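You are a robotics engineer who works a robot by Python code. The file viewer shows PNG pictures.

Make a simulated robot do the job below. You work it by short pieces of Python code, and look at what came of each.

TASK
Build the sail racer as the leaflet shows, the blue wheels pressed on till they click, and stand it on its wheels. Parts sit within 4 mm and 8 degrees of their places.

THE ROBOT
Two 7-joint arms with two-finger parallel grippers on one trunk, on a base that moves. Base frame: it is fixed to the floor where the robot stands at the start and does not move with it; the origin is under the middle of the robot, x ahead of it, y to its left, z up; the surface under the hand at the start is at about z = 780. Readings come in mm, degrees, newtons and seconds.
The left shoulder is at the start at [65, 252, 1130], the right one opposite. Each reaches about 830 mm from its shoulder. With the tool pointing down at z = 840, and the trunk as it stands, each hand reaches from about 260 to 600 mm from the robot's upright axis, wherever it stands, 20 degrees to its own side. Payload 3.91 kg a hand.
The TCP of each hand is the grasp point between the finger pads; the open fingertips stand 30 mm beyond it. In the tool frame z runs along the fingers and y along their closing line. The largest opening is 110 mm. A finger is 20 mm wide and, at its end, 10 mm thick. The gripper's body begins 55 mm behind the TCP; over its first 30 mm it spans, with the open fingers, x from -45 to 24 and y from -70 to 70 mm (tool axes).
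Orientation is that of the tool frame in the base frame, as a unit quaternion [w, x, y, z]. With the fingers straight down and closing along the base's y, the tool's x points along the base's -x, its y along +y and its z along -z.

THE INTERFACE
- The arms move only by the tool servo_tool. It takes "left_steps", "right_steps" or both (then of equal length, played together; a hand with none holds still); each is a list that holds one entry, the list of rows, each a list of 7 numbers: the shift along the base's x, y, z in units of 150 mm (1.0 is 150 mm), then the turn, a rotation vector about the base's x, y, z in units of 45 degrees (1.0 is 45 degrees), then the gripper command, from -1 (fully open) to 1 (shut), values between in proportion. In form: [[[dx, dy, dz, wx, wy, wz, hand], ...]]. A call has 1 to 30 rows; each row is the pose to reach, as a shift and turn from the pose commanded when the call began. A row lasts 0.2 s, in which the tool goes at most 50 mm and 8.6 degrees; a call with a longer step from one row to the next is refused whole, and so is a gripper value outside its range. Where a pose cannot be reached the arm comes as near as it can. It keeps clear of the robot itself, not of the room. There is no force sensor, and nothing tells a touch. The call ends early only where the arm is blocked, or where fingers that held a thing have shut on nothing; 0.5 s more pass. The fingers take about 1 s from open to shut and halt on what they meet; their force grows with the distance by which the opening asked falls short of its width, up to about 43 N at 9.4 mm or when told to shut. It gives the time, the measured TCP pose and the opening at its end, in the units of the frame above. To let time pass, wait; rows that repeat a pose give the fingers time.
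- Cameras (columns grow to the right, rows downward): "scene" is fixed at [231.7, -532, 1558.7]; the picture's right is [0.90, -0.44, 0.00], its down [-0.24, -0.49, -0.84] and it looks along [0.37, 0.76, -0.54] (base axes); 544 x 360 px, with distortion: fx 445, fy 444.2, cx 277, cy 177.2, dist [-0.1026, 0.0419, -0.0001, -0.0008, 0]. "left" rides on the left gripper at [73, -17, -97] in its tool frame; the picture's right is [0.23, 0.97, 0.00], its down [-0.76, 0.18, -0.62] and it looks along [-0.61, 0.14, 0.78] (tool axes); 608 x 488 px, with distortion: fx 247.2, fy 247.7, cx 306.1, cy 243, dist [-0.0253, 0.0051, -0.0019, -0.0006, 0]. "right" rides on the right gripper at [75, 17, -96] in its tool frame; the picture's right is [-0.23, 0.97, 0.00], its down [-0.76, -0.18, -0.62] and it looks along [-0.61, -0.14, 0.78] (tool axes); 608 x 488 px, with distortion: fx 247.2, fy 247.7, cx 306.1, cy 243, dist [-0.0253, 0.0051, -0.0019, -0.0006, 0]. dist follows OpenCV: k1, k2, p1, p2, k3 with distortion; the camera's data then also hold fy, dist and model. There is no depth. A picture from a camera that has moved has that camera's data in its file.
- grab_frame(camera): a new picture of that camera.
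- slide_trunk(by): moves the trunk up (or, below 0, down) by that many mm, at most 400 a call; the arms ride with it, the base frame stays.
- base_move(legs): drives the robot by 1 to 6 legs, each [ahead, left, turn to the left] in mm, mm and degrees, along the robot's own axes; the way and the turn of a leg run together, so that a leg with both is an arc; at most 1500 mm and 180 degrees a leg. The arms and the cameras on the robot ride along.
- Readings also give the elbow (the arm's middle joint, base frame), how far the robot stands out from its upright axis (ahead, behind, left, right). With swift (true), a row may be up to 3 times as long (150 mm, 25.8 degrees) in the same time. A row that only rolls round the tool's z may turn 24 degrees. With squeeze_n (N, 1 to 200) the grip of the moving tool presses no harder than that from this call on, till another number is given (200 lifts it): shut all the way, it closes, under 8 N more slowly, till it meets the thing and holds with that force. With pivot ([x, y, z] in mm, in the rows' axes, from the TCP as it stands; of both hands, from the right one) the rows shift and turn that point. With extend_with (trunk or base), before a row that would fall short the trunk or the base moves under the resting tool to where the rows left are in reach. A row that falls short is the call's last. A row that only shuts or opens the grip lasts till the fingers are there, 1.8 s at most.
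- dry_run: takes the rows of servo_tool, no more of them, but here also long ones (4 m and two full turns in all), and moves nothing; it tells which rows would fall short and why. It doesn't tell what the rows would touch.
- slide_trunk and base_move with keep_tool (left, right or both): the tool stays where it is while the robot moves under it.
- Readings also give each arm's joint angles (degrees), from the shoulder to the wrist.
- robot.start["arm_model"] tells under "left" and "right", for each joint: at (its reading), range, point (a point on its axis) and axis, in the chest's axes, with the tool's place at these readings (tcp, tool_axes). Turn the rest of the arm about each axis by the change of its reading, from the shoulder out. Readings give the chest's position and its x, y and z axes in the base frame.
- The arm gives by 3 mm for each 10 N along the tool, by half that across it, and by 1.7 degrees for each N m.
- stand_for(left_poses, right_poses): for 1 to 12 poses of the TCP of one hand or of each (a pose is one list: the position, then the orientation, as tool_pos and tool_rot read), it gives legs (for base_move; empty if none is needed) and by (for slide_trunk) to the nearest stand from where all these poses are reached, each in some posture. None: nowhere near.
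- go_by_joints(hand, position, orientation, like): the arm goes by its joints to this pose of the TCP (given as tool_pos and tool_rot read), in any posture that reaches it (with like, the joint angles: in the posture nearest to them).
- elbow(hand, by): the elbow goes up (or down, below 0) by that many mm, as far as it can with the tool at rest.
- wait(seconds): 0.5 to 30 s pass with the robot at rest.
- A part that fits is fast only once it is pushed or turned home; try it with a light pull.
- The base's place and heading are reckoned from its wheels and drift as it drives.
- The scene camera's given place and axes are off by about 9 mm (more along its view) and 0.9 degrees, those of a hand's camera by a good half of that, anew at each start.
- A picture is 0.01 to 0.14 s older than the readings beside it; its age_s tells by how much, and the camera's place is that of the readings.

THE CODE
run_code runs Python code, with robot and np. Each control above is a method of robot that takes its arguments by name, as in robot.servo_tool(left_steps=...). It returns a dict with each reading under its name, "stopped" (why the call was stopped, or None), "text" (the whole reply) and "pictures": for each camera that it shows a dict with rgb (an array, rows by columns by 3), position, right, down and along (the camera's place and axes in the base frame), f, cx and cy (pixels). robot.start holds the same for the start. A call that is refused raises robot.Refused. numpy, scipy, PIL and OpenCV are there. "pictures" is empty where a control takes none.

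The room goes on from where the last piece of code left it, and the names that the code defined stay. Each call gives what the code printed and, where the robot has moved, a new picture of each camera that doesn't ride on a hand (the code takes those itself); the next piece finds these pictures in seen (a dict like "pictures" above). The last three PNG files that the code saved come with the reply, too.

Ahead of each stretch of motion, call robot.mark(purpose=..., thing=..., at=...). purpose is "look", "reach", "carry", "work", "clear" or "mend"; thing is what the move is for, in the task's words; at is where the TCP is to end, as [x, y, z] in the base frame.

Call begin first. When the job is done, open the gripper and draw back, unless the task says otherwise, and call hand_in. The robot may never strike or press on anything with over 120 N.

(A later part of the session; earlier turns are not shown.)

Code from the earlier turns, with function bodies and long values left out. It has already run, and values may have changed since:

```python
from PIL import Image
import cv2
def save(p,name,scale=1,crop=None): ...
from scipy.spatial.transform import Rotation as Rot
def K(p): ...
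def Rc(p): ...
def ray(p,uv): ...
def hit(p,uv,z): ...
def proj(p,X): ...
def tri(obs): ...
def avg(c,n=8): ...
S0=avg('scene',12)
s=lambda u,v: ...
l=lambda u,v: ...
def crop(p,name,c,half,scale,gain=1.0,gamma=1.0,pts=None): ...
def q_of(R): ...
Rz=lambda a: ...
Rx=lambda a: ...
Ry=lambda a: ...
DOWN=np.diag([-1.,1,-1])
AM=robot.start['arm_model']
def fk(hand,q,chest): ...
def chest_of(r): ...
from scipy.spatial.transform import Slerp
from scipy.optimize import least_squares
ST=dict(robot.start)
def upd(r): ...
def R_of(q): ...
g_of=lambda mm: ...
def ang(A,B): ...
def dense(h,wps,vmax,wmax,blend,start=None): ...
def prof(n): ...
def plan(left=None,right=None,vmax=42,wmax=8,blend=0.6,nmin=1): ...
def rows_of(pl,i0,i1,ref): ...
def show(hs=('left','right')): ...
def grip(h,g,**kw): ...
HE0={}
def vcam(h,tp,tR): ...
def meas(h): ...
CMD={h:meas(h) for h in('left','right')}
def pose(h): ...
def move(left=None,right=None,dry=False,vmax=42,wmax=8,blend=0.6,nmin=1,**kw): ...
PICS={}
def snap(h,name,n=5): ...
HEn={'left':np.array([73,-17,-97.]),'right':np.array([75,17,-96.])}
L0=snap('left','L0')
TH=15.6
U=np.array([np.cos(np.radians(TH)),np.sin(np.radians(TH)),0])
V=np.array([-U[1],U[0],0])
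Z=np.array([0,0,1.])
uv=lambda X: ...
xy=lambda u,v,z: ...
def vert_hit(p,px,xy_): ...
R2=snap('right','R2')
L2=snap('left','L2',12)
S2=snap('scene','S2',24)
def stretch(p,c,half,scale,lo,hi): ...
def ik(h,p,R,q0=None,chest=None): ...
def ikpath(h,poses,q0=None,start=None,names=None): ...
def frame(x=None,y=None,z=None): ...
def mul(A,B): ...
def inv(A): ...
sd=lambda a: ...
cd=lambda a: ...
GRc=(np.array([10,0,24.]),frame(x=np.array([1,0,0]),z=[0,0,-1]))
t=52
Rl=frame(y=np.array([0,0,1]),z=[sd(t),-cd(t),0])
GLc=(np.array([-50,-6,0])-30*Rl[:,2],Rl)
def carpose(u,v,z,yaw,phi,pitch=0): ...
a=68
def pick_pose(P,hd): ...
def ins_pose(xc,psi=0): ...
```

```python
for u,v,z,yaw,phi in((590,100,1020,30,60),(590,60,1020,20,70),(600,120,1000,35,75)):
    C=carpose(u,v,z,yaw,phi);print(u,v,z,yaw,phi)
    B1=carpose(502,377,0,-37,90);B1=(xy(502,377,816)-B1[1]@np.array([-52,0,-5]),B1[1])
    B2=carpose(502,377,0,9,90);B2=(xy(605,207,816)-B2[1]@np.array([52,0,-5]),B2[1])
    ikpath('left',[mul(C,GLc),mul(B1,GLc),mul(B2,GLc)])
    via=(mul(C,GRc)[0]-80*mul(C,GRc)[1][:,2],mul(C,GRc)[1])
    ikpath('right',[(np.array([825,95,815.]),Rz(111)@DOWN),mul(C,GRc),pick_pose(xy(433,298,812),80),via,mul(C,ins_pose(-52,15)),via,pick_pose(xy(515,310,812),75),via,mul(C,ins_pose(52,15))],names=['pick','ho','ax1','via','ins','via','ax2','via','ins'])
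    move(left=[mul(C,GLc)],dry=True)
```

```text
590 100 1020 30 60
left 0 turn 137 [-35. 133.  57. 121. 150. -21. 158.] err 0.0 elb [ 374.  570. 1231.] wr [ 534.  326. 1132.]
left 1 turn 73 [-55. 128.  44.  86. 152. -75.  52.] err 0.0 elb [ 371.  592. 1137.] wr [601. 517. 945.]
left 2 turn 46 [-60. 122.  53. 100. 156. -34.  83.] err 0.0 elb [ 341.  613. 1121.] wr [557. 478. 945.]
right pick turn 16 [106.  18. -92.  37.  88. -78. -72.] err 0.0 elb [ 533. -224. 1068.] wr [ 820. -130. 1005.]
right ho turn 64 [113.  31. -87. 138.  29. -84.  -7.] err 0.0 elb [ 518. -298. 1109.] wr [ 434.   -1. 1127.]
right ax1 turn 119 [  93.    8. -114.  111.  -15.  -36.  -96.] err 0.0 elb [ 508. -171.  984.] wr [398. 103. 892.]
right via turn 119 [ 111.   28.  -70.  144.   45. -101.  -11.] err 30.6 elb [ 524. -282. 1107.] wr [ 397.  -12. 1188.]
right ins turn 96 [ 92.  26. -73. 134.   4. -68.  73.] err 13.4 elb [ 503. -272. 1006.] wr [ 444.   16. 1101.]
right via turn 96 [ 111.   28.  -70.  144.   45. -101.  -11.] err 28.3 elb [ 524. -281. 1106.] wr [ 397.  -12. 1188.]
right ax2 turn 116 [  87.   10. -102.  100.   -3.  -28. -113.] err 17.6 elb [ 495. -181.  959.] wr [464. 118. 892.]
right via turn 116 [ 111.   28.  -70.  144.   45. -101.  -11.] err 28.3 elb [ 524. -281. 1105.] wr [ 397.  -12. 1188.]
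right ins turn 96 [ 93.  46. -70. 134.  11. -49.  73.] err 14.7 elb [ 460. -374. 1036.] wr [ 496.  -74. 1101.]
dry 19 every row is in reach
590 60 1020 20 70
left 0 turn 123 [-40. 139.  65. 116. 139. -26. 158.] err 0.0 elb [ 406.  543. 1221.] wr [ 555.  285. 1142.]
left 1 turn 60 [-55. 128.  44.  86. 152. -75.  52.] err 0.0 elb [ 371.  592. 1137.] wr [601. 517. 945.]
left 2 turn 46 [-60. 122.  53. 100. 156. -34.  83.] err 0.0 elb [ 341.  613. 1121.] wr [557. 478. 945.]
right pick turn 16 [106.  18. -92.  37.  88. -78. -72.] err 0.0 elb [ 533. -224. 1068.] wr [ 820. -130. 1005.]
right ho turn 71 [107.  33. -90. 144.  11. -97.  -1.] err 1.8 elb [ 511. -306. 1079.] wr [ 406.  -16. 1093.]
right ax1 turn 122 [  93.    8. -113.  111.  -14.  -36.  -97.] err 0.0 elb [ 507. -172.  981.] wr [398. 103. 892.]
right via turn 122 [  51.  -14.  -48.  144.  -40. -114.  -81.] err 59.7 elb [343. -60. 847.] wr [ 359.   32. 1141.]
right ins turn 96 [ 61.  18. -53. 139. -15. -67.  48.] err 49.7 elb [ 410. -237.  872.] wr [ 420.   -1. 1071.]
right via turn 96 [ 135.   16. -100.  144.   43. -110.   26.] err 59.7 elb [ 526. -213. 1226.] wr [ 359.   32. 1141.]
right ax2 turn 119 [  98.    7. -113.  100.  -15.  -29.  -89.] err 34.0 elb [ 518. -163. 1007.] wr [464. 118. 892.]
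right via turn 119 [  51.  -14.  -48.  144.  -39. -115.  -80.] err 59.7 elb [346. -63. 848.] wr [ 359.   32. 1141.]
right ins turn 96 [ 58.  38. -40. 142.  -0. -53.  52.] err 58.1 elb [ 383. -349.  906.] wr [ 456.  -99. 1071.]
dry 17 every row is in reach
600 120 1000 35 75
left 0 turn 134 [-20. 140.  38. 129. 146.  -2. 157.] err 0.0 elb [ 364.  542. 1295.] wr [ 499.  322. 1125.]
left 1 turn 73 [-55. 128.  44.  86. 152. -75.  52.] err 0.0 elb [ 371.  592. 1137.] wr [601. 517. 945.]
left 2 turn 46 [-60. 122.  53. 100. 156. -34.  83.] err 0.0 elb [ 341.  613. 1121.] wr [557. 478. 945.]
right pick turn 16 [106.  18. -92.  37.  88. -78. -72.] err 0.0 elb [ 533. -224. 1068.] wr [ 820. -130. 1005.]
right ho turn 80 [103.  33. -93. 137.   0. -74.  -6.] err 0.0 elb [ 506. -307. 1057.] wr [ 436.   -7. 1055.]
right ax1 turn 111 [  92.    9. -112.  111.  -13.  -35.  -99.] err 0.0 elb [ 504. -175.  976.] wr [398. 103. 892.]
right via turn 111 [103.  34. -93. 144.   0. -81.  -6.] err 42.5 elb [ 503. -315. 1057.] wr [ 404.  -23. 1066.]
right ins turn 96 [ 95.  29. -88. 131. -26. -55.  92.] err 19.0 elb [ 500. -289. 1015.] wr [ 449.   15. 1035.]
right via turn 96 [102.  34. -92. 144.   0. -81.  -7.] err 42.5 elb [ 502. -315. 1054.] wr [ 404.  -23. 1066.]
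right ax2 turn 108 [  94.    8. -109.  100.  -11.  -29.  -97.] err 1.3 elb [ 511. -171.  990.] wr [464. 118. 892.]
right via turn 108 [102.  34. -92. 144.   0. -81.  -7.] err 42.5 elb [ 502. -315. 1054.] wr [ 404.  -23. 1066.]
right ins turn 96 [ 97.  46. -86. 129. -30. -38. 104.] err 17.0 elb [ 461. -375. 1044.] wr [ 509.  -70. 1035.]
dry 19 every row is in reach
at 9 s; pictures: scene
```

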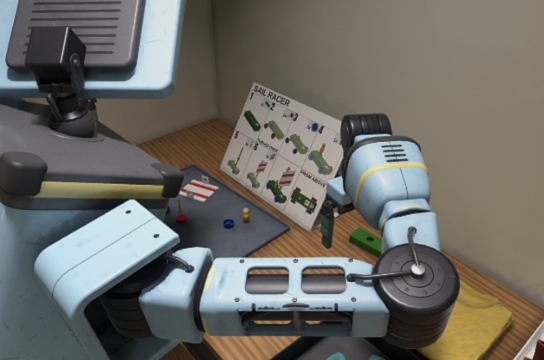

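```python
robot.mark(purpose='reach',thing='green body',at=[822,88,900])
r=move(right=[([822,88,900],Rz(111)@DOWN,g_of(80))],left=[(xy(510,450,1025),Rz(88)@DOWN,g_of(60))])
R3=snap('right','R3',8);save(R3,'r.png',2)
L3=snap('left','L3',8);save(L3,'l.png',2)
S3=snap('scene','S3')
```

```text
left rows 11 cmd [ 370.2  570.6 1025. ] meas-cmd [ 0.4 -0.4  0.4] [ 0.1 -0.1 -0.1]
right rows 11 cmd [822.  88. 900.] meas-cmd [1.  0.1 0.2] [-0.1  0.3  0. ]
left [370.6, 570.2, 1025.4] [0.001, -0.694, 0.72, 0.0] gap 58.7 q [7.6, 133.9, 14.4, 119.8, 123.3, -62.4, 102.5] elb [93.0, 617.1, 1342.6]
right [823.0, 88.1, 900.2] [0.002, 0.824, -0.566, -0.002] gap 80.8 q [112.9, 23.3, -88.3, 46.8, 87.3, -87.5, -67.4] elb [582.7, -102.5, 1105.6]
R3 camtcp-cmd [-0.4 -1.   0.9] [-2. 30. 22.] fk-cmd [-0.3  0.6 -0.7]
L3 camtcp-cmd [0.9 1.4 0. ] [ -1. -15.   3.] fk-cmd [ 0.7 -0.2  0.1]
at 11 s; pictures: scene, r.png, l.png
```

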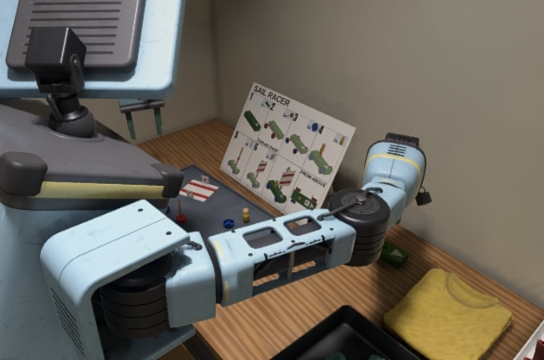

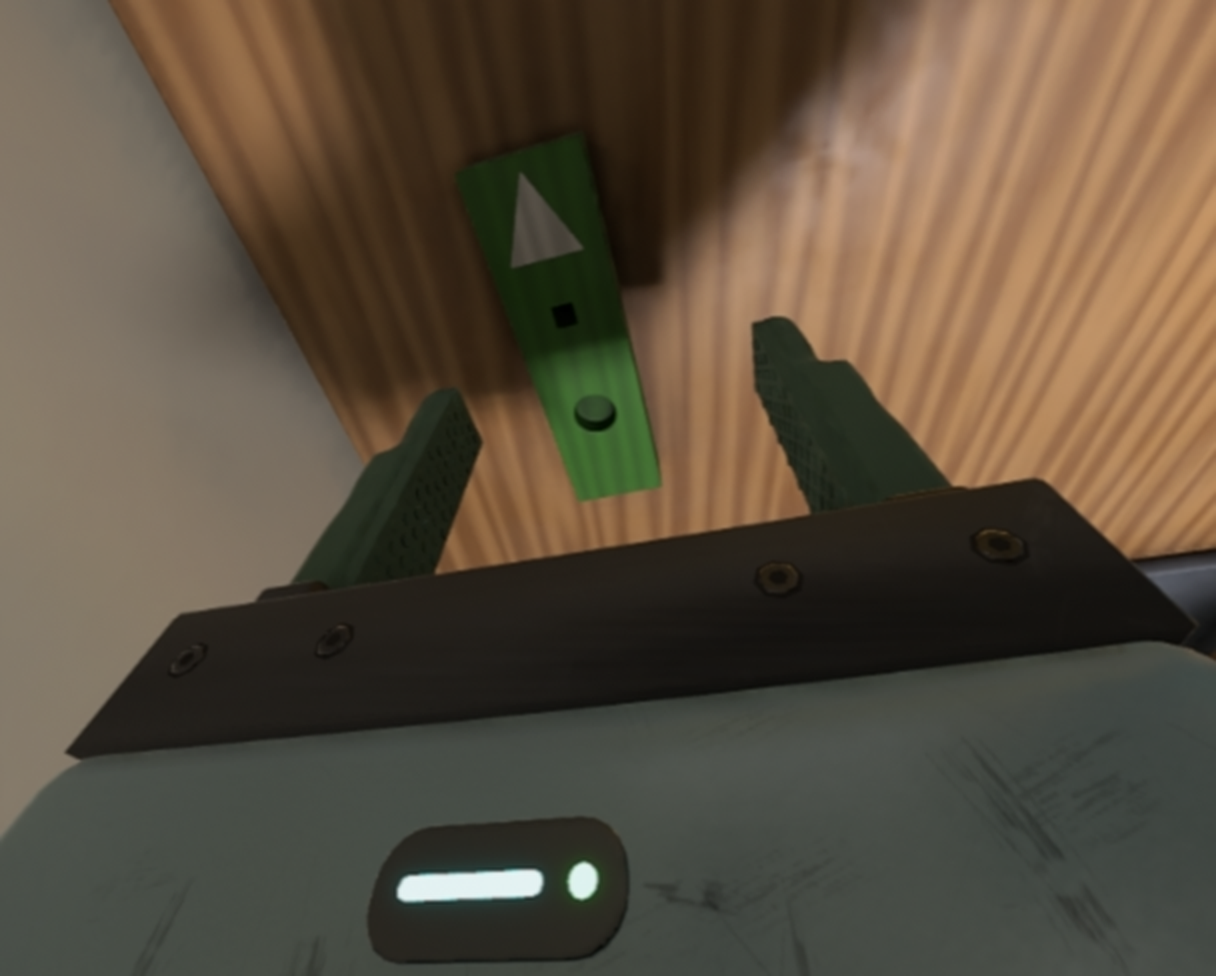

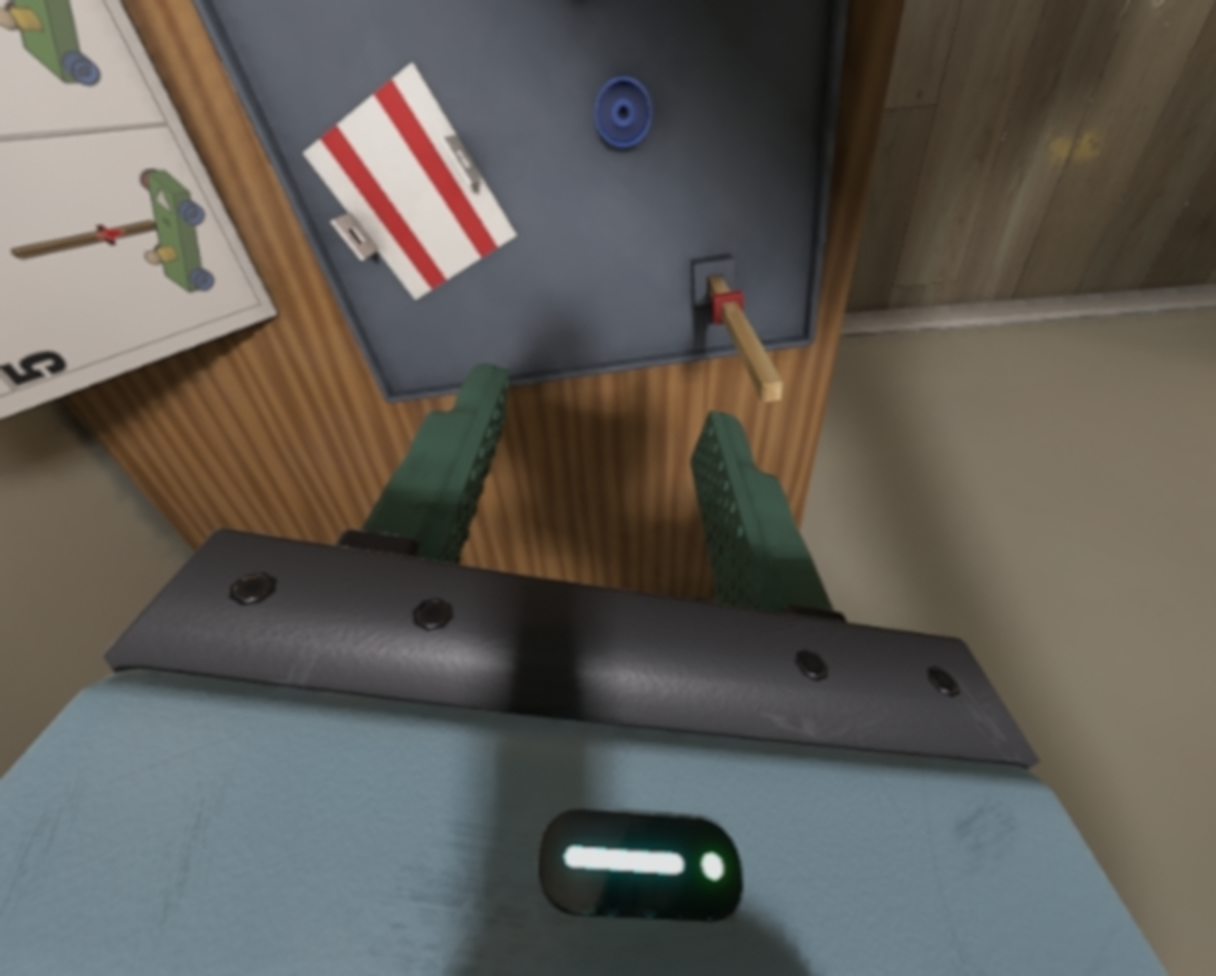

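```python
L3=snap('left','L3',20)
Image.fromarray(np.hstack([stretch(L3,(311,56),22,12,10,150),stretch(L3,(41,35),22,12,40,170),stretch(L3,(96,107),22,12,40,170)])).save('a.png')
print(L3['f32'][52:61,311])
crop(R3,'b.png',(280,160),(60,100),7,1.5,0.7)
crop(L3,'c.png',(205,90),(62,65),9,1.2)
```

```text
L3 camtcp-cmd [0.9 1.4 0. ] [ -1. -15.   3.] fk-cmd [ 0.7 -0.2  0.1]
[[ 50.6  63.  106.6]
 [ 27.8  37.2  70.2]
 [ 12.4  18.5  40.3]
 [ 12.1  16.   30.2]
 [ 20.4  23.5  35.3]
 [ 29.4  33.2  49. ]
 [ 36.8  43.1  68.2]
 [ 50.5  60.3  97.9]
 [ 66.6  79.  127.2]]
b.png px = (220,60)+uv/7
c.png px = (143,25)+uv/9
at 11 s; pictures: a.png, b.png, c.png
```

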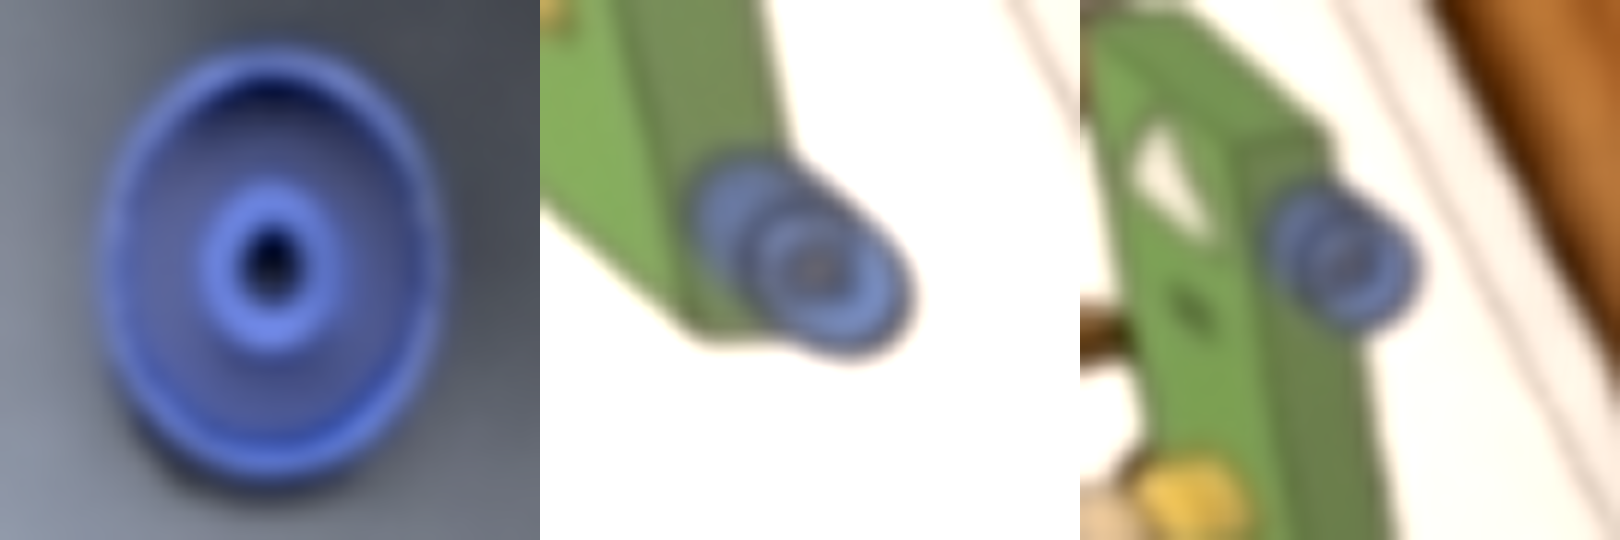

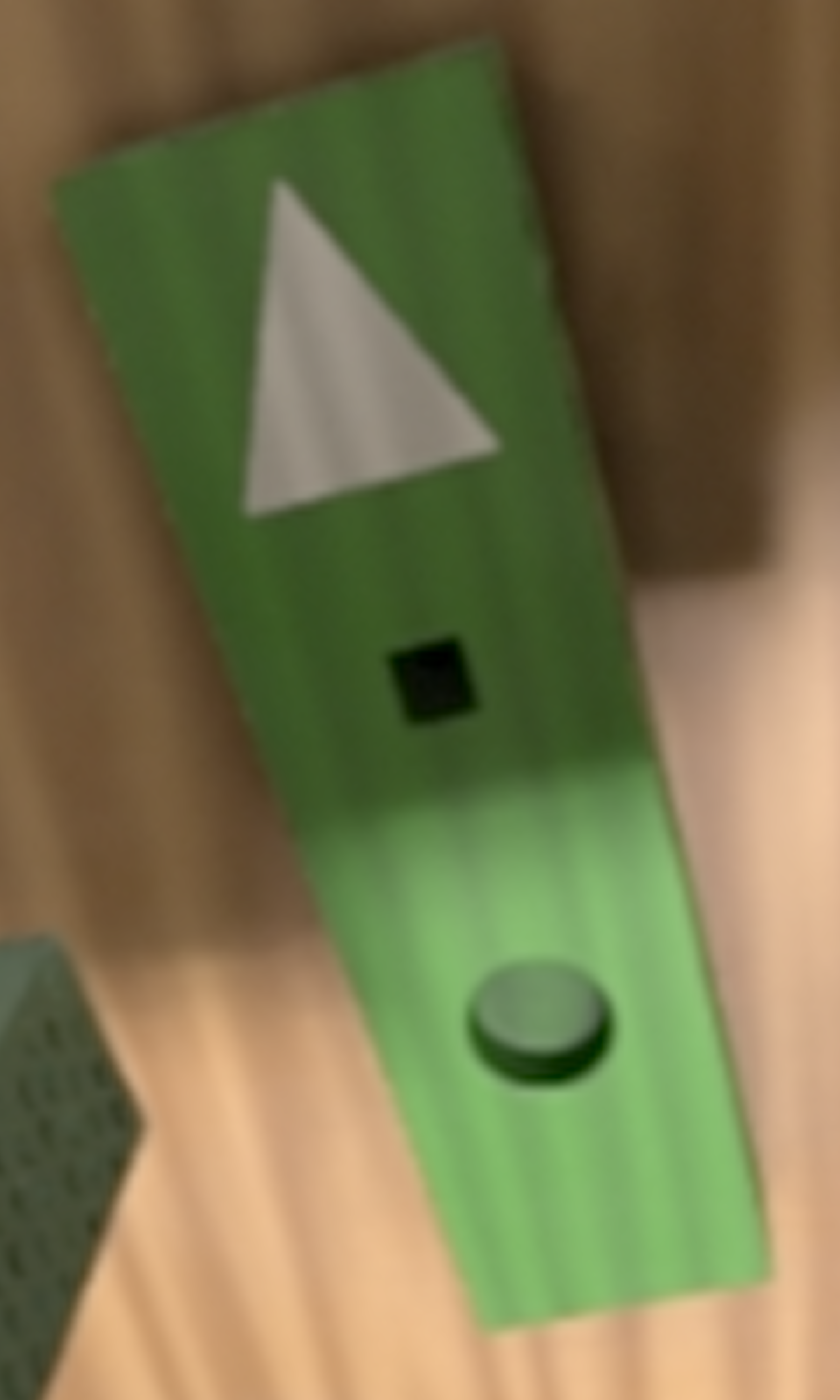

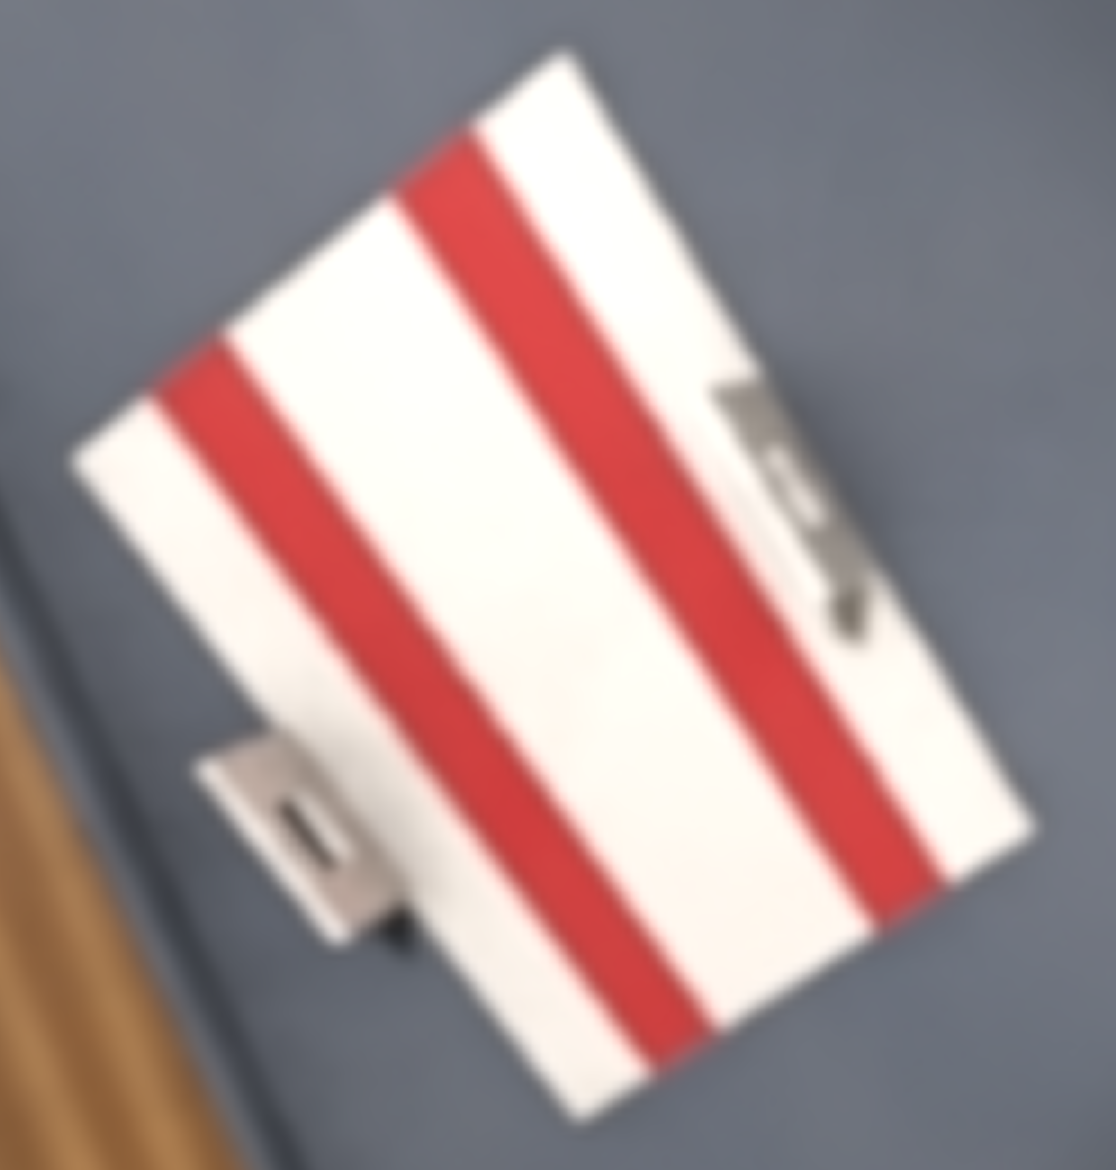

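```python
S0['hand']='scene';PICS['S0']=S0
OBS={}
def add(name,org,sc,d,half=False):
    for k,a in d.items(): OBS[(name,k)]=np.array(org)+((np.array(a)+.5)/sc-.5 if half else np.array(a)/sc)
add('R3',(220,60),7,dict(FL=(50,182),FR=(495,38),RR=(771,1277),RL=(490,1334),aT=(277,174),aL=(245,519),aR=(503,448),mh=(434,681),seat=(541,1024)))
add('R2',(142,156),10,dict(FL=(60,308),FR=(272,160),RR=(975,900),RL=(788,997),bFR=(342,93),bRR=(1005,818),aT=(187,264),aL=(277,468),aR=(420,378)))
add('S0',(335,215),14,dict(RR=(212,283),RL=(342,172),FL=(1033,540),FR=(908,662),aT=(960,588),aR=(773,552),aL=(855,467),bRR=(198,372),bFR=(886,757),mh=(708,455),seat=(493,342)),True)
add('R0',(540,240),14,dict(seat=(729,457)))
add('L3',(143,25),9,dict(sB=(566,47),sC=(68,460),sD=(580,1125),sA=(1037,826)))
add('L3',(0,0),2,dict(blue1=(623,112),mtop=(772,391),leafL=(276,316)),True)
add('L0',(190,100),6,dict(sA=(900,658),sB=(594,782),sC=(719,975),sD=(999,871),blue1=(682,437),blue2=(121,797),tip1=(245,229),tip2=(388,620),head=(83,985)))
add('L0',(0,0),2,dict(leafL=(708,566)),True)
add('L2',(10,55),8,dict(tip1=(188,249),tip2=(473,889),blue1=(1111,790),blue2=(234,1041),head=(100,1291),mtop=(1270,1062)))
add('L2',(0,0),2,dict(sD=(418,488),sB=(276,417)),True)
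add('S0',(100,130),8,dict(sA=(612,508),sB=(829,577),sC=(955,459),sD=(746,394),blue1=(517,629),blue2=(1028,741),tip1=(420,676),tip2=(627,562),head=(1166,644)),True)
add('S0',(0,0),3,dict(leafL=(660,505),leafR=(932,693)),True)
add('R2',(0,0),2,dict(leafR=(586,533)),True)
def tiles(items,name,half=20,scale=10,gain=1.5,gamma=0.8,cols=4):
    T=[]
    for p,c in items:
        x0,y0=int(round(c[0]-half)),int(round(c[1]-half))
        w=cv2.warpAffine(p['f32'],np.array([[scale,0,-x0*scale],[0,scale,-y0*scale]],float),(2*half*scale,2*half*scale),flags=cv2.INTER_CUBIC)
        T.append((np.clip(w*gain/255,0,1)**gamma*255).astype(np.uint8));print('tile',len(T)-1,(x0,y0))
    while len(T)%cols:T.append(T[0]*0)
    Image.fromarray(np.vstack([np.hstack(T[i:i+cols]) for i in range(0,len(T),cols)])).save(name)
tiles([(L0,(203,188)),(L0,(392,227)),(L3,(248,195)),(L3,(354,218)),(R2,(208,213)),(R2,(410,168)),(R3,(232,208)),(R3,(382,174))],'a.png',gain=2)
for p,g in((L0,110),(L3,58.7),(R2,110),(R3,80.8)):
    tp,tR=p['tcp'];print(proj(p,[tp+tR@np.array([x,y*g/2,30]) for y in(-1,1) for x in(10,-10)]).ravel())
```

```text
tile 0 (183, 168)
tile 1 (372, 207)
tile 2 (228, 175)
tile 3 (334, 198)
tile 4 (188, 193)
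tile 5 (390, 148)
tile 6 (212, 188)
tile 7 (362, 154)
[210.8 172.7 211.1 204.6 399.5 212.1 385.6 238. ]
[258.5 182.5 254.9 213.  359.2 203.6 348.1 230.8]
[213.9 216.1 227.9 241.6 401.9 176.  401.7 207.5]
[236.5 211.2 248.9 237.4 374.6 181.8 376.7 212.4]
at 11 s; pictures: a.png
```

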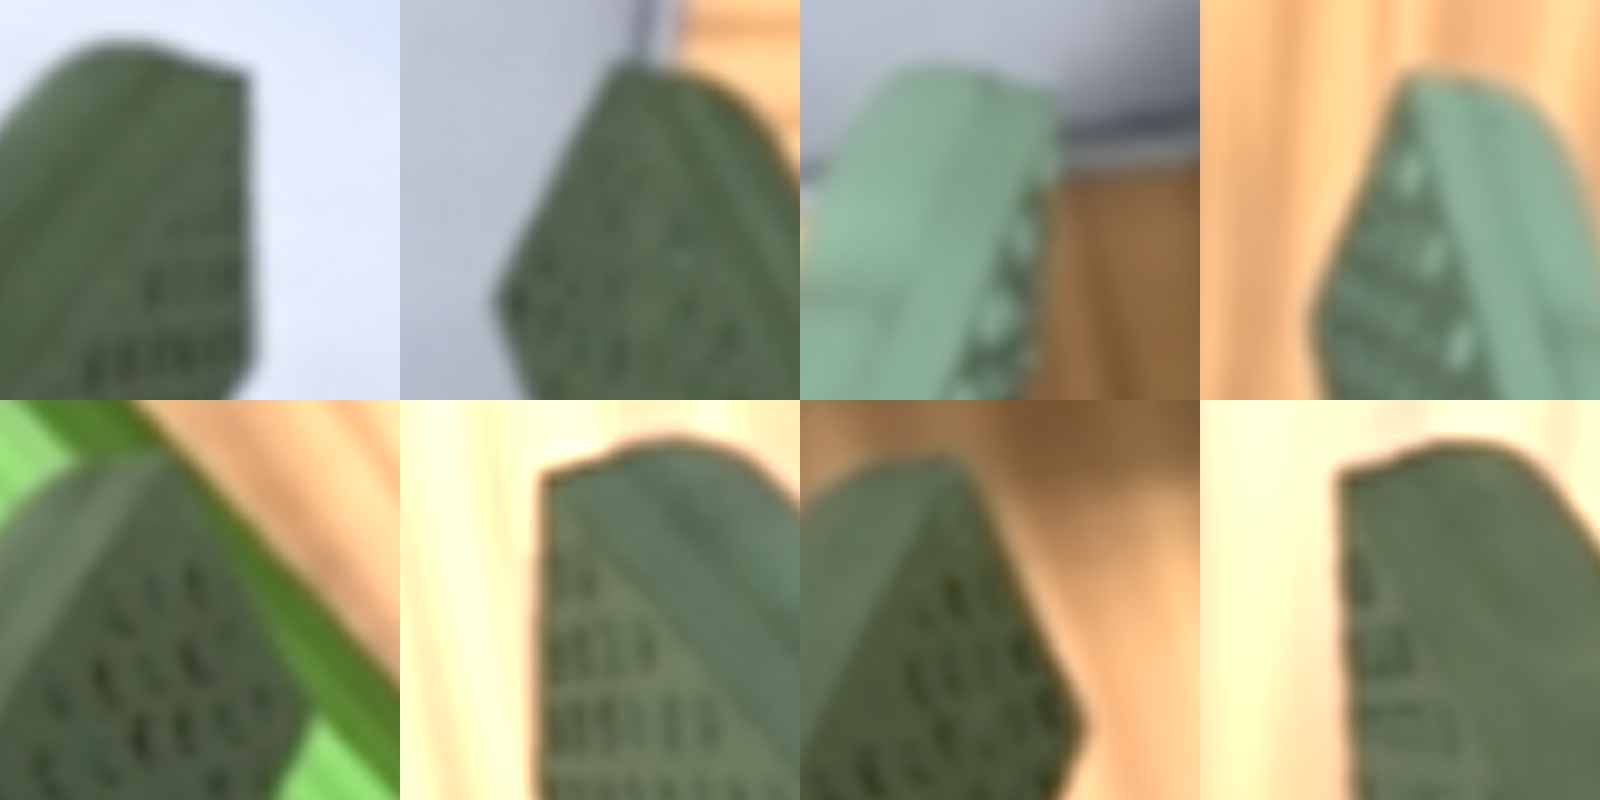

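```python
FING={'left':[((10,-55.1),(208.0,175.2)),((-10,-55.1),(208.5,205.3)),((10,55.1),(394,213)),((-10,55.1),(381,237)),((10,-29.35),(254.3,184.8)),((10,29.35),(354.8,205)),((-10,29.35),(344.6,230.2))],
'right':[((10,-55.05),(204.5,198.2)),((-10,-55.05),(219.6,224.2)),((10,55.05),(403.9,155)),((10,-40.4),(228,193.2)),((-10,-40.4),(241.1,220.7)),((10,40.4),(375.6,161))]}
def pc(p,Xc):
    x=Xc[...,0]/Xc[...,2];y=Xc[...,1]/Xc[...,2];k1,k2,p1,p2,k3=p['dist'];r2=x*x+y*y;g=1+k1*r2+k2*r2*r2
    return np.stack([p['f']*(x*g+2*p1*x*y+p2*(r2+2*x*x))+p['cx'],p['fy']*(y*g+p1*(r2+2*y*y)+2*p2*x*y)+p['cy']],-1)
def rv(v): return cv2.Rodrigues(np.radians(np.array(v,float)))[0]
def tcp_guess(p):
    h=p['hand'];a=np.array(p['st'][h+'_tool_pos']);Ra=R_of(p['st'][h+'_tool_rot']);b,Rb=p['tcp']
    return (a+b)/2,Rot.from_matrix([Ra,Rb]).mean().as_matrix()
PRE={'L0','R0','R1','L1'}
def BA(extra=None,verbose=True,OBS_=None):
    O=OBS_ or OBS
    names=sorted({k[0] for k in O});pts=sorted({k[1] for k in O if sum(j[1]==k[1] for j in O)>1})
    X0=np.array([tri([(PICS[n],O[(n,k)]) for n in names if (n,k) in O])[0] for k in pts])
    TG={n:(tcp_guess(PICS[n]) if PICS[n]['hand']!='scene' else (PICS[n]['position'],Rc(PICS[n]))) for n in names}
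    idx={n:[i for i,k in enumerate(pts) if (n,k) in O] for n in names};ob={n:np.array([O[(n,pts[i])] for i in idx[n]]) for n in names}
    def unpack(x):
        HE={h:(HEn[h]+x[6*i:6*i+3],rv(x[6*i+3:6*i+6])@HE0[h][1]) for i,h in enumerate(('left','right'))}
        dr=(np.array([x[12],x[13],0]),Rz(x[14]));cams={};tc={}
        for i,n in enumerate(names):
            d=x[17+6*i:23+6*i];T=(TG[n][0]+d[:3],rv(d[3:])@TG[n][1])
            if n in PRE:T=mul(dr,T)
            tc[n]=T;cams[n]=T if PICS[n]['hand']=='scene' else mul(T,HE[PICS[n]['hand']])
        return HE,cams,tc,X0+x[17+6*len(names):].reshape(-1,3)
    def f(x):
        HE,cams,tc,X=unpack(x);r=[x[:17]/np.array([6,6,6,.6,.6,.6]*2+[6,6,.6,.7,.7])]
        for i,n in enumerate(names):
            r.append(x[17+6*i:23+6*i]/(np.array([10,10,10,.9,.9,.9]) if PICS[n]['hand']=='scene' else np.array([.7,.7,.7,.12,.12,.12])))
            r.append(((pc(PICS[n],(X[idx[n]]-cams[n][0])@cams[n][1])-ob[n])/.3).ravel())
        for h in FING:
            F=np.array([[a[0]+np.sign(a[0])*x[15],a[1],30+x[16]] for a,b in FING[h]]);r.append(((pc(L0,(F-HE[h][0])@HE[h][1])-np.array([b for a,b in FING[h]]))/.4).ravel())
        if extra:r.append(np.array(extra(dict(zip(pts,X)))))
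        return np.concatenate(r)
    r=least_squares(f,np.zeros(17+6*len(names)+X0.size),loss='soft_l1',f_scale=2.5)
    HE,cams,tc,X=unpack(r.x);sdv=np.sqrt(np.diag(np.linalg.inv(r.jac.T@r.jac)))
    if verbose:
        with np.printoptions(precision=2):
            print('cost',r.cost,len(r.fun)-len(r.x));print('L',r.x[:6],sdv[:6]);print('R',r.x[6:12],sdv[6:12]);print('drift',r.x[12:15],'fing',r.x[15:17])
            for i,n in enumerate(names):
                e=pc(PICS[n],(X[idx[n]]-cams[n][0])@cams[n][1])-ob[n];print(n,r.x[17+6*i:23+6*i],'rms',np.sqrt((e**2).mean()).round(2),[pts[idx[n][j]] for j in np.where(np.abs(e).max(1)>.8)[0]])
        for k,a,b in zip(pts,X,sdv[17+6*len(names):].reshape(-1,3)):print(k,a,b)
    return HE,cams,tc,dict(zip(pts,X))
def lev(P,ks,s=.2):
    z=np.array([P[k][2] for k in ks if k in P]);return list((z-z.mean())/s)
def extra(P): return lev(P,['FL','FR','RR','RL','aT','aL','aR','mh','seat'])+lev(P,['sA','sB','sC','sD'])+lev(P,['blue1','blue2'])+lev(P,['tip1','tip2'])+lev(P,['bFR','bRR'])+[(P['sA'][2]-P['bFR'][2]-4)/2]+list((P['FR']-P['bFR'])[:2]/.3)+list((P['RR']-P['bRR'])[:2]/.3)
HE,CAMS,TCS,PT=BA(extra)
```

```text
cost 34.977912540020384 115
L [ 1.93  3.37 -2.06  0.31  0.1   0.48] [0.46 0.43 0.78 0.13 0.18 0.12]
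R [-11.21   0.55   2.03   0.6   -0.74  -0.16] [0.49 0.44 0.79 0.15 0.21 0.1 ]
drift [1.67 2.04 0.21] fing [-0.54 -0.01]
L0 [ 0.01 -0.   -0.08 -0.02  0.02  0.  ] rms 0.13 []
L2 [-0.14  0.09  0.24 -0.   -0.06  0.05] rms 0.23 []
L3 [ 0.24 -0.25 -0.   -0.05 -0.02 -0.06] rms 0.12 []
R0 [ 0.01  0.03  0.05  0.02 -0.01  0.  ] rms 0.01 []
R2 [-0.   -0.56  0.26 -0.01 -0.01 -0.06] rms 0.15 []
R3 [-0.14  0.72 -0.47  0.01  0.01  0.  ] rms 0.11 []
S0 [ 4.29 -1.55 -2.97 -0.6  -0.04  0.48] rms 0.17 []
FL [877.6  52.6 803.1] [0.9 0.8 1.4]
FR [837.1  35.9 803.2] [0.7 0.7 1.4]
RL [822.3 190.2 803.1] [0.8 1.1 1.4]
RR [783.6 173.9 803.1] [0.7 1.  1.4]
aL [859.1  80.7 803.2] [0.8 0.8 1.4]
aR [832.8  70.1 803.1] [0.7 0.8 1.4]
aT [856.5  49.  803.1] [0.8 0.8 1.4]
bFR [837.1  36.2 780.8] [0.8 0.8 1.5]
bRR [783.5 174.  780.8] [0.8 1.  1.5]
blue1 [377.4 500.3 794. ] [0.7 0.8 1.4]
blue2 [520.  365.2 794. ] [1.  1.1 1.4]
head [569.6 361.6 821.8] [1.1 1.  1.4]
leafL [596.7 657.  780.1] [1.6 1.5 2.3]
leafR [707.5 245.6 788.9] [1.4 3.1 3.1]
mh [837.9  95.2 803.1] [0.8 0.8 1.4]
mtop [303.3 575.4 945. ] [0.6 0.6 1. ]
sA [430.9 573.5 782.9] [0.8 0.9 1.5]
sB [491.2 498.8 782.8] [0.9 0.9 1.5]
sC [557.8 552.  782.9] [1.  1.  1.5]
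sD [497.  626.7 783. ] [0.9 1.1 1.5]
seat [821.  137.3 803.1] [0.8 0.9 1.4]
tip1 [332.3 407.9 853. ] [0.8 1.  1.4]
tip2 [408.7 441.7 853. ] [0.9 0.9 1.4]
at 11 s; pictures: none, as the robot has not moved
```

```python
def setcam(p,T):
    q=dict(p);q.update(position=np.array(T[0]),right=T[1][:,0],down=T[1][:,1],along=T[1][:,2]);return q
def cal(p): return setcam(p,mul(tcp_guess(p),HE[p['hand']]))
def tipgrasp(tip,R): return np.array(tip,float)-30*R[:,2],R
def back(T,d): return T[0]-d*T[1][:,2],T[1]
C0=(np.array([830.1,113.1,791.9]),Rz(111.5+180))
GRc=tipgrasp([16,0,-4.5],frame(x=np.array([1,0,0]),z=[-sd(15),0,-cd(15)]))
GLc=tipgrasp([-18,-2,0],frame(x=np.array([1,0,0]),z=[sd(15),cd(15),0]))
T=mul(C0,GRc);print(T)
robot.mark(purpose='reach',thing='green body',at=T[0].tolist())
r=move(right=[back(T,35),T],vmax=30)
R4=snap('right','R4',8);save(R4,'r.png',2)
for u,v,z,yaw,phi in((520,170,980,-82,-45),(520,200,970,-70,-50)):
    C=carpose(u,v,z,yaw,phi);print(u,v,z,yaw,phi)
    ikpath('left',[mul(C,GLc),mul(carpose(485,305,816,-82,-90),GLc)]);ikpath('right',[mul(C,GRc)])
```

```text
(array([838.8,  91. , 816.4]), array([[ 0.4, -0.9, -0.1],
       [-0.9, -0.4,  0.2],
       [-0.3,  0. , -1. ]]))
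right rows 5 cmd [838.8  91.  816.4] meas-cmd [-0.  -0.4  0.8] [ 0.2  0.  -0. ]
right [838.8, 90.6, 817.2] [-0.075, 0.819, -0.558, -0.109] gap 80.9 q [104.4, 12.1, -78.9, 14.1, 94.3, -80.0, -92.4] elb [565.6, -40.1, 1061.1]
R4 camtcp-cmd [-1.4  0.9  0.7] [ 15. -10.  14.] fk-cmd [-0.6  1.4  1. ]
520 170 980 -82 -45
left 0 turn 83 [-38. 136.  59. 113. 149. -46.  32.] err 0.0 elb [ 389.  560. 1224.] wr [ 573.  331. 1132.]
left 1 turn 45 [-53. 137.  60. 113. 102. -71.  67.] err 0.0 elb [ 412.  554. 1159.] wr [ 559.  315. 1031.]
right 0 turn 97 [103.  28. -76. 131.  62. -62. 106.] err 0.0 elb [ 516. -283. 1060.] wr [ 468.   14. 1127.]
520 200 970 -70 -50
left 0 turn 71 [-26. 134.  45. 119. 148. -37.  41.] err 0.0 elb [ 359.  569. 1260.] wr [ 543.  355. 1134.]
left 1 turn 42 [-52. 137.  59. 113. 103. -70.  67.] err 0.0 elb [ 412.  553. 1161.] wr [ 559.  315. 1031.]
right 0 turn 89 [101.  28. -78. 123.  73. -50.  86.] err 0.0 elb [ 516. -279. 1050.] wr [ 506.   25. 1104.]
at 13 s; pictures: scene, r.png
```

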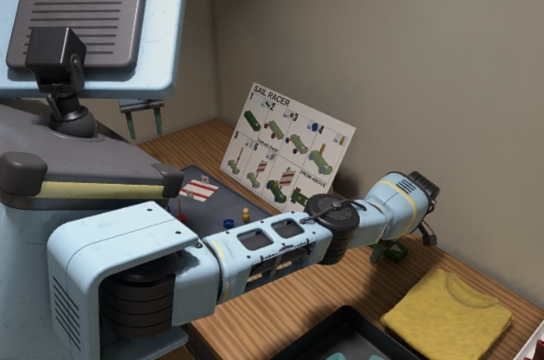

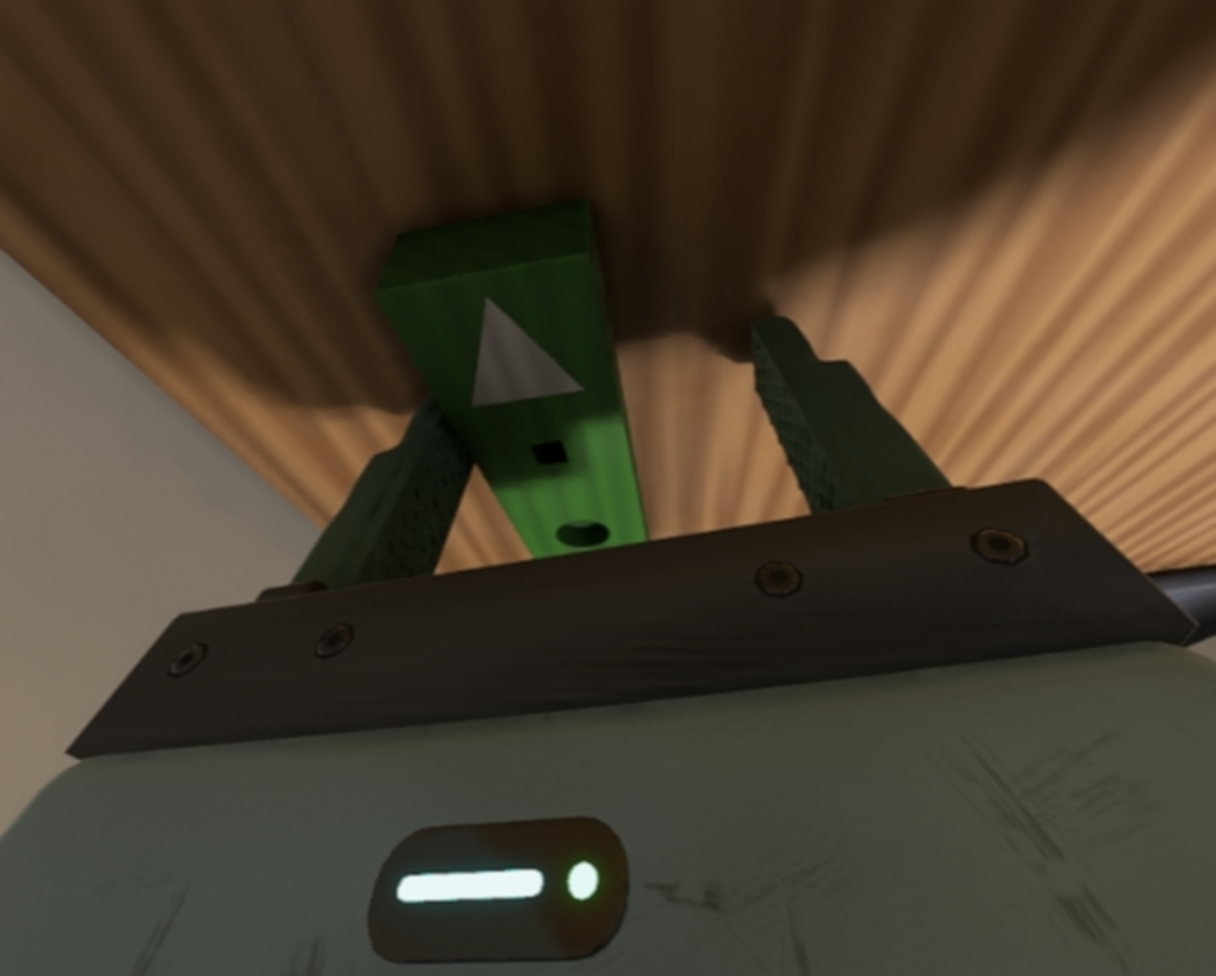

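```python
ks=['FL','FR','aT','aL','aR','mh','seat','bFR']
crop(R4,'a.png',(260,190),(80,95),7,2,0.7,proj(cal(R4),[PT[k] for k in ks]))
grip('right',1)
R5=snap('right','R5',8)
crop(R5,'b.png',(260,190),(80,95),7,2,0.7,proj(cal(R5),[PT[k] for k in ks]))
```

```text
a.png px = (180,95)+uv/7
right [837.7, 90.3, 817.3] [-0.074, 0.819, -0.559, -0.109] gap 43.4 q [104.2, 13.2, -79.0, 16.3, 94.1, -80.0, -91.1] elb [568.0, -49.3, 1058.2]
R5 camtcp-cmd [-2.1 -0.3  1.5] [4. 7. 3.] fk-cmd [-1.  -0.   0.9]
b.png px = (180,95)+uv/7
at 14 s; pictures: scene, a.png, b.png
```

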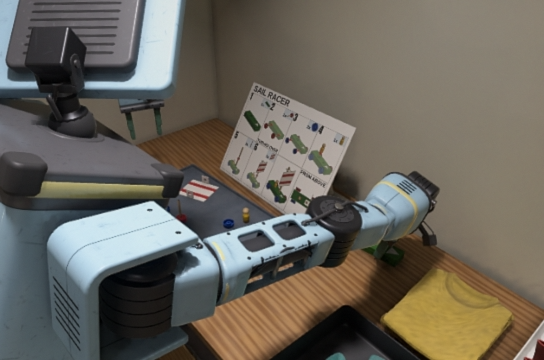

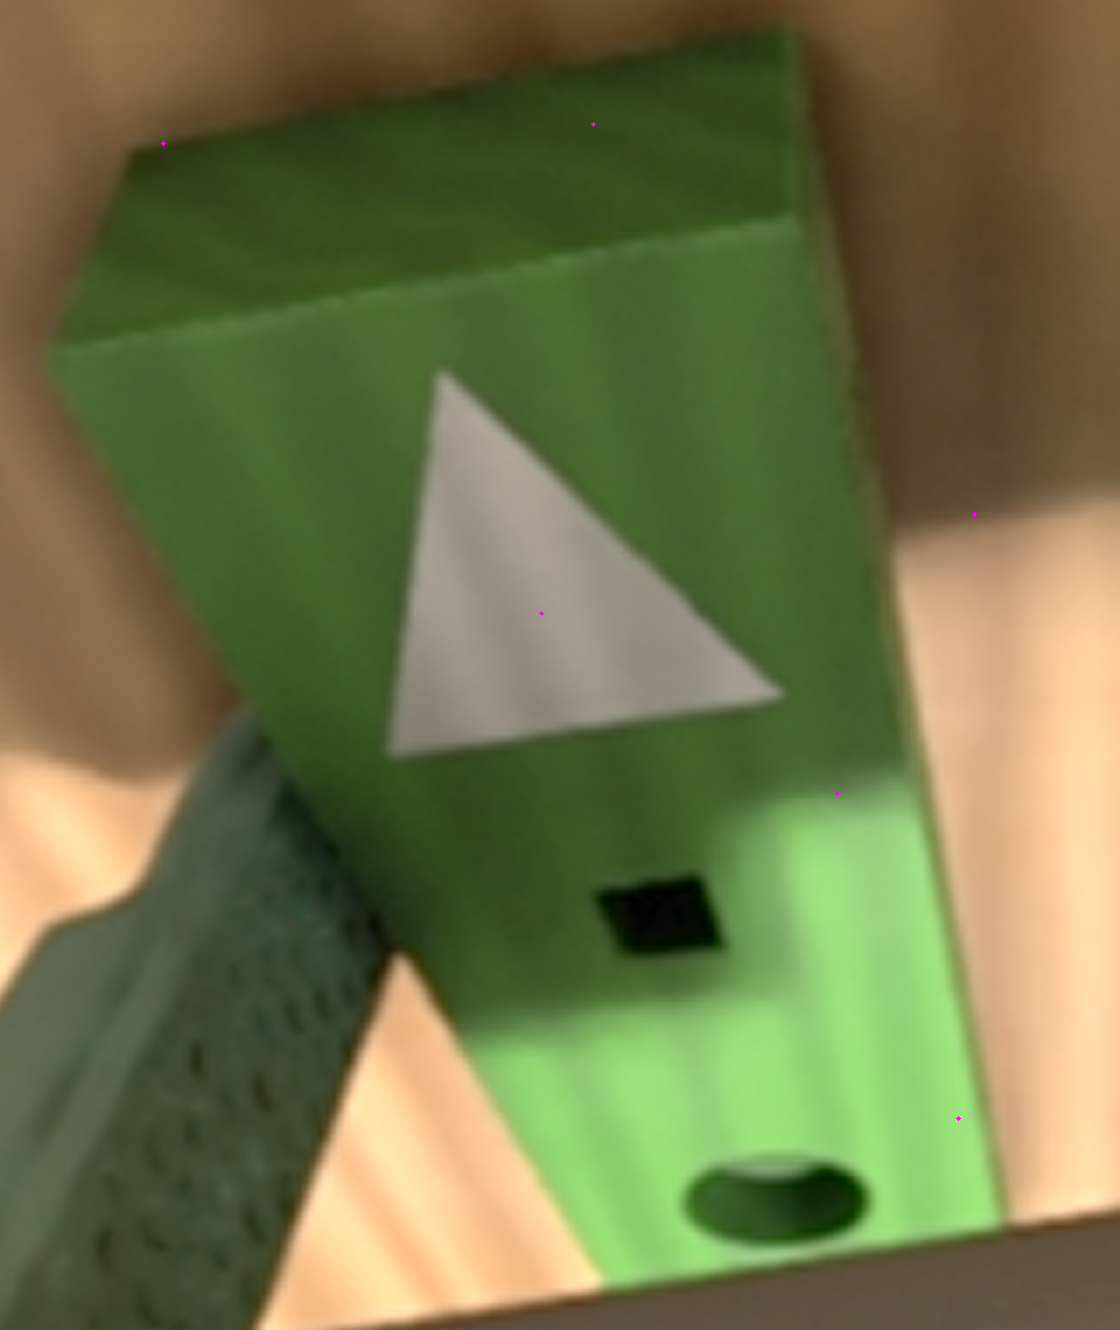

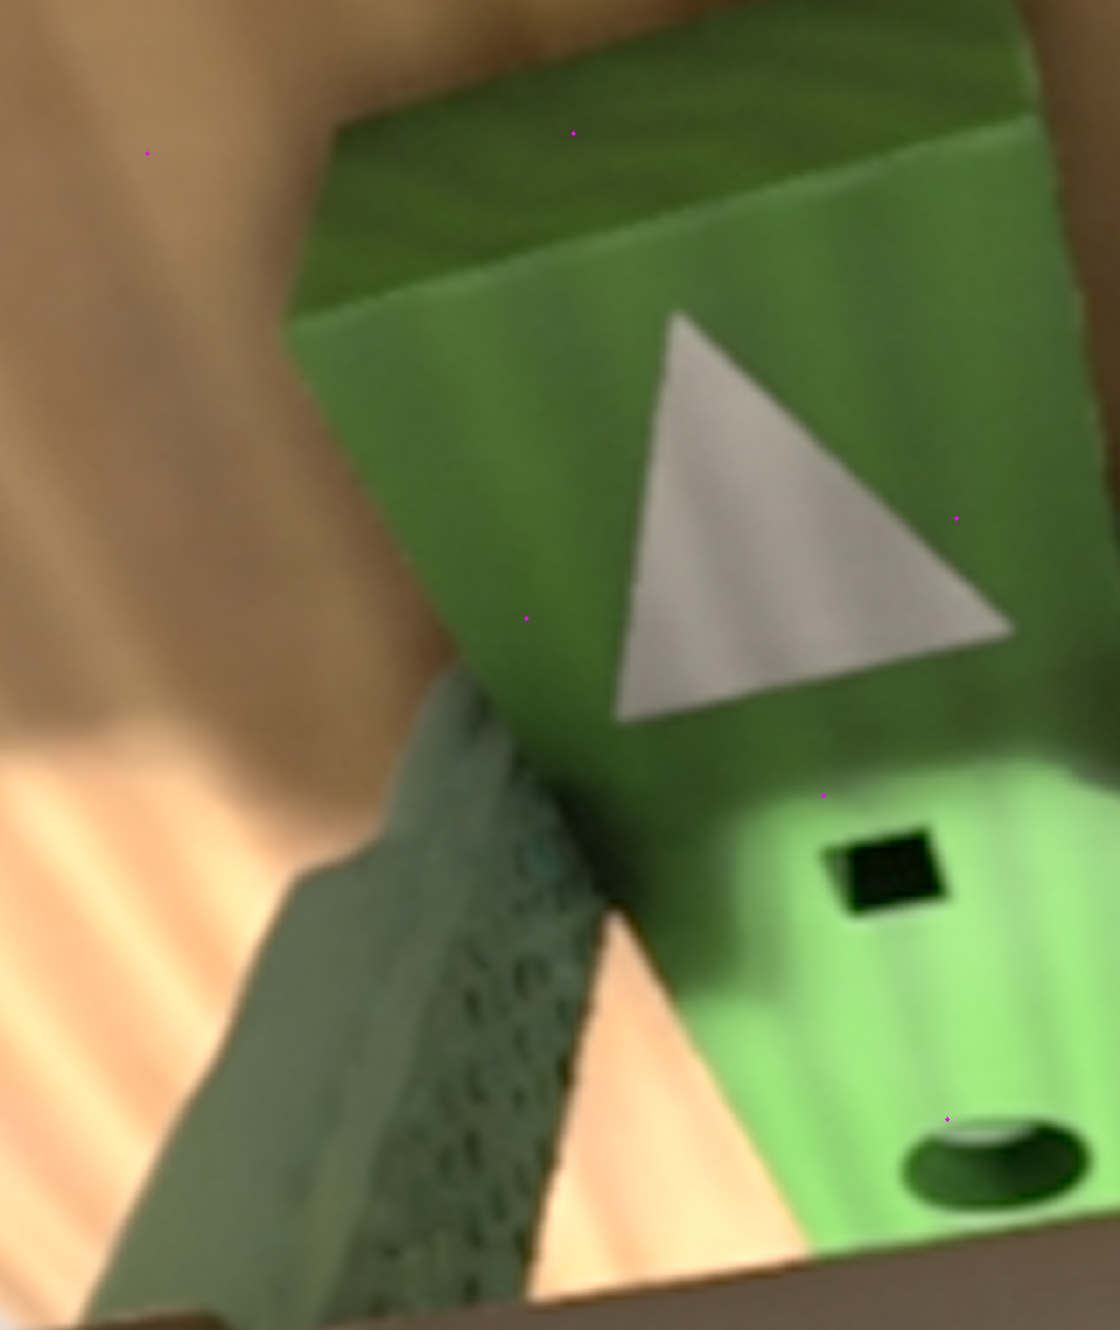

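```python
def ortho(p,c,half,z,res=1.0):
    g=np.arange(-half,half,res);X,Y=np.meshgrid(g,g)
    W=np.stack([c[0]-Y,c[1]-X,0*X+z],-1);Xc=(W-p['position'])@Rc(p);px=pc(p,Xc).astype(np.float32);px[Xc[...,2]<10]=-1
    return cv2.remap(p['f32'],px[...,0],px[...,1],cv2.INTER_CUBIC)
g8=lambda w,gain=1.3,gam=.7:(np.clip(w*gain/255,0,1)**gam*255).astype(np.uint8)
Sc=setcam(S0,CAMS['S0'])
o=[ortho(q,(820,120),200,780.5,0.6) for q in (Sc,cal(R2),cal(R3),cal(R4))]
Image.fromarray(g8(np.vstack([np.hstack(o[:2]),np.hstack(o[2:])]))).save('a.png')
print(ST['text']);print(tcp_guess(R3),tcp_guess(R4),R4['position'],cal(R4)['position'])
```

```text
time_s: 14.3
left_tool_pos: [370.4, 570.4, 1025.3]
left_tool_rot: [0.001, -0.693, 0.721, 0.0]
left_finger_gap: 58.7
left_joint angles: [7.6, 133.8, 14.4, 119.8, 123.2, -62.4, 102.4]
left_elbow: [93.0, 617.1, 1342.6]
right_tool_pos: [837.7, 90.3, 817.3]
right_tool_rot: [-0.074, 0.819, -0.559, -0.109]
right_finger_gap: 43.4
right_joint angles: [104.2, 13.2, -79.0, 16.3, 94.1, -80.0, -91.1]
right_elbow: [568.0, -49.3, 1058.2]
right joints allow a turn about the tool's z of: [0.0, -10.0]
trunk travel left (down, up): [-394.0, 120.0]
robot x, y, heading: [98.4, 97.6, 20.3]
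stands out: [747.0, 293.0, 567.0, 391.0]
chest position: [144.1, 117.6, 1139.3]
chest axes: [[0.8336, 0.3063, -0.4597], [-0.3449, 0.9386, 0.0], [0.4315, 0.1585, 0.8881]]
(array([822.3,  87.6, 900.6]), array([[ 0.4, -0.9, -0. ],
       [-0.9, -0.4, -0. ],
       [-0. ,  0. , -1. ]])) (array([838.1,  91.2, 817.2]), array([[ 0.4, -0.9, -0.1],
       [-0.9, -0.4,  0.2],
       [-0.3, -0. , -1. ]])) [857.4  -5.  890.2] [853.3   4.6 891.1]
at 14 s; pictures: a.png
```

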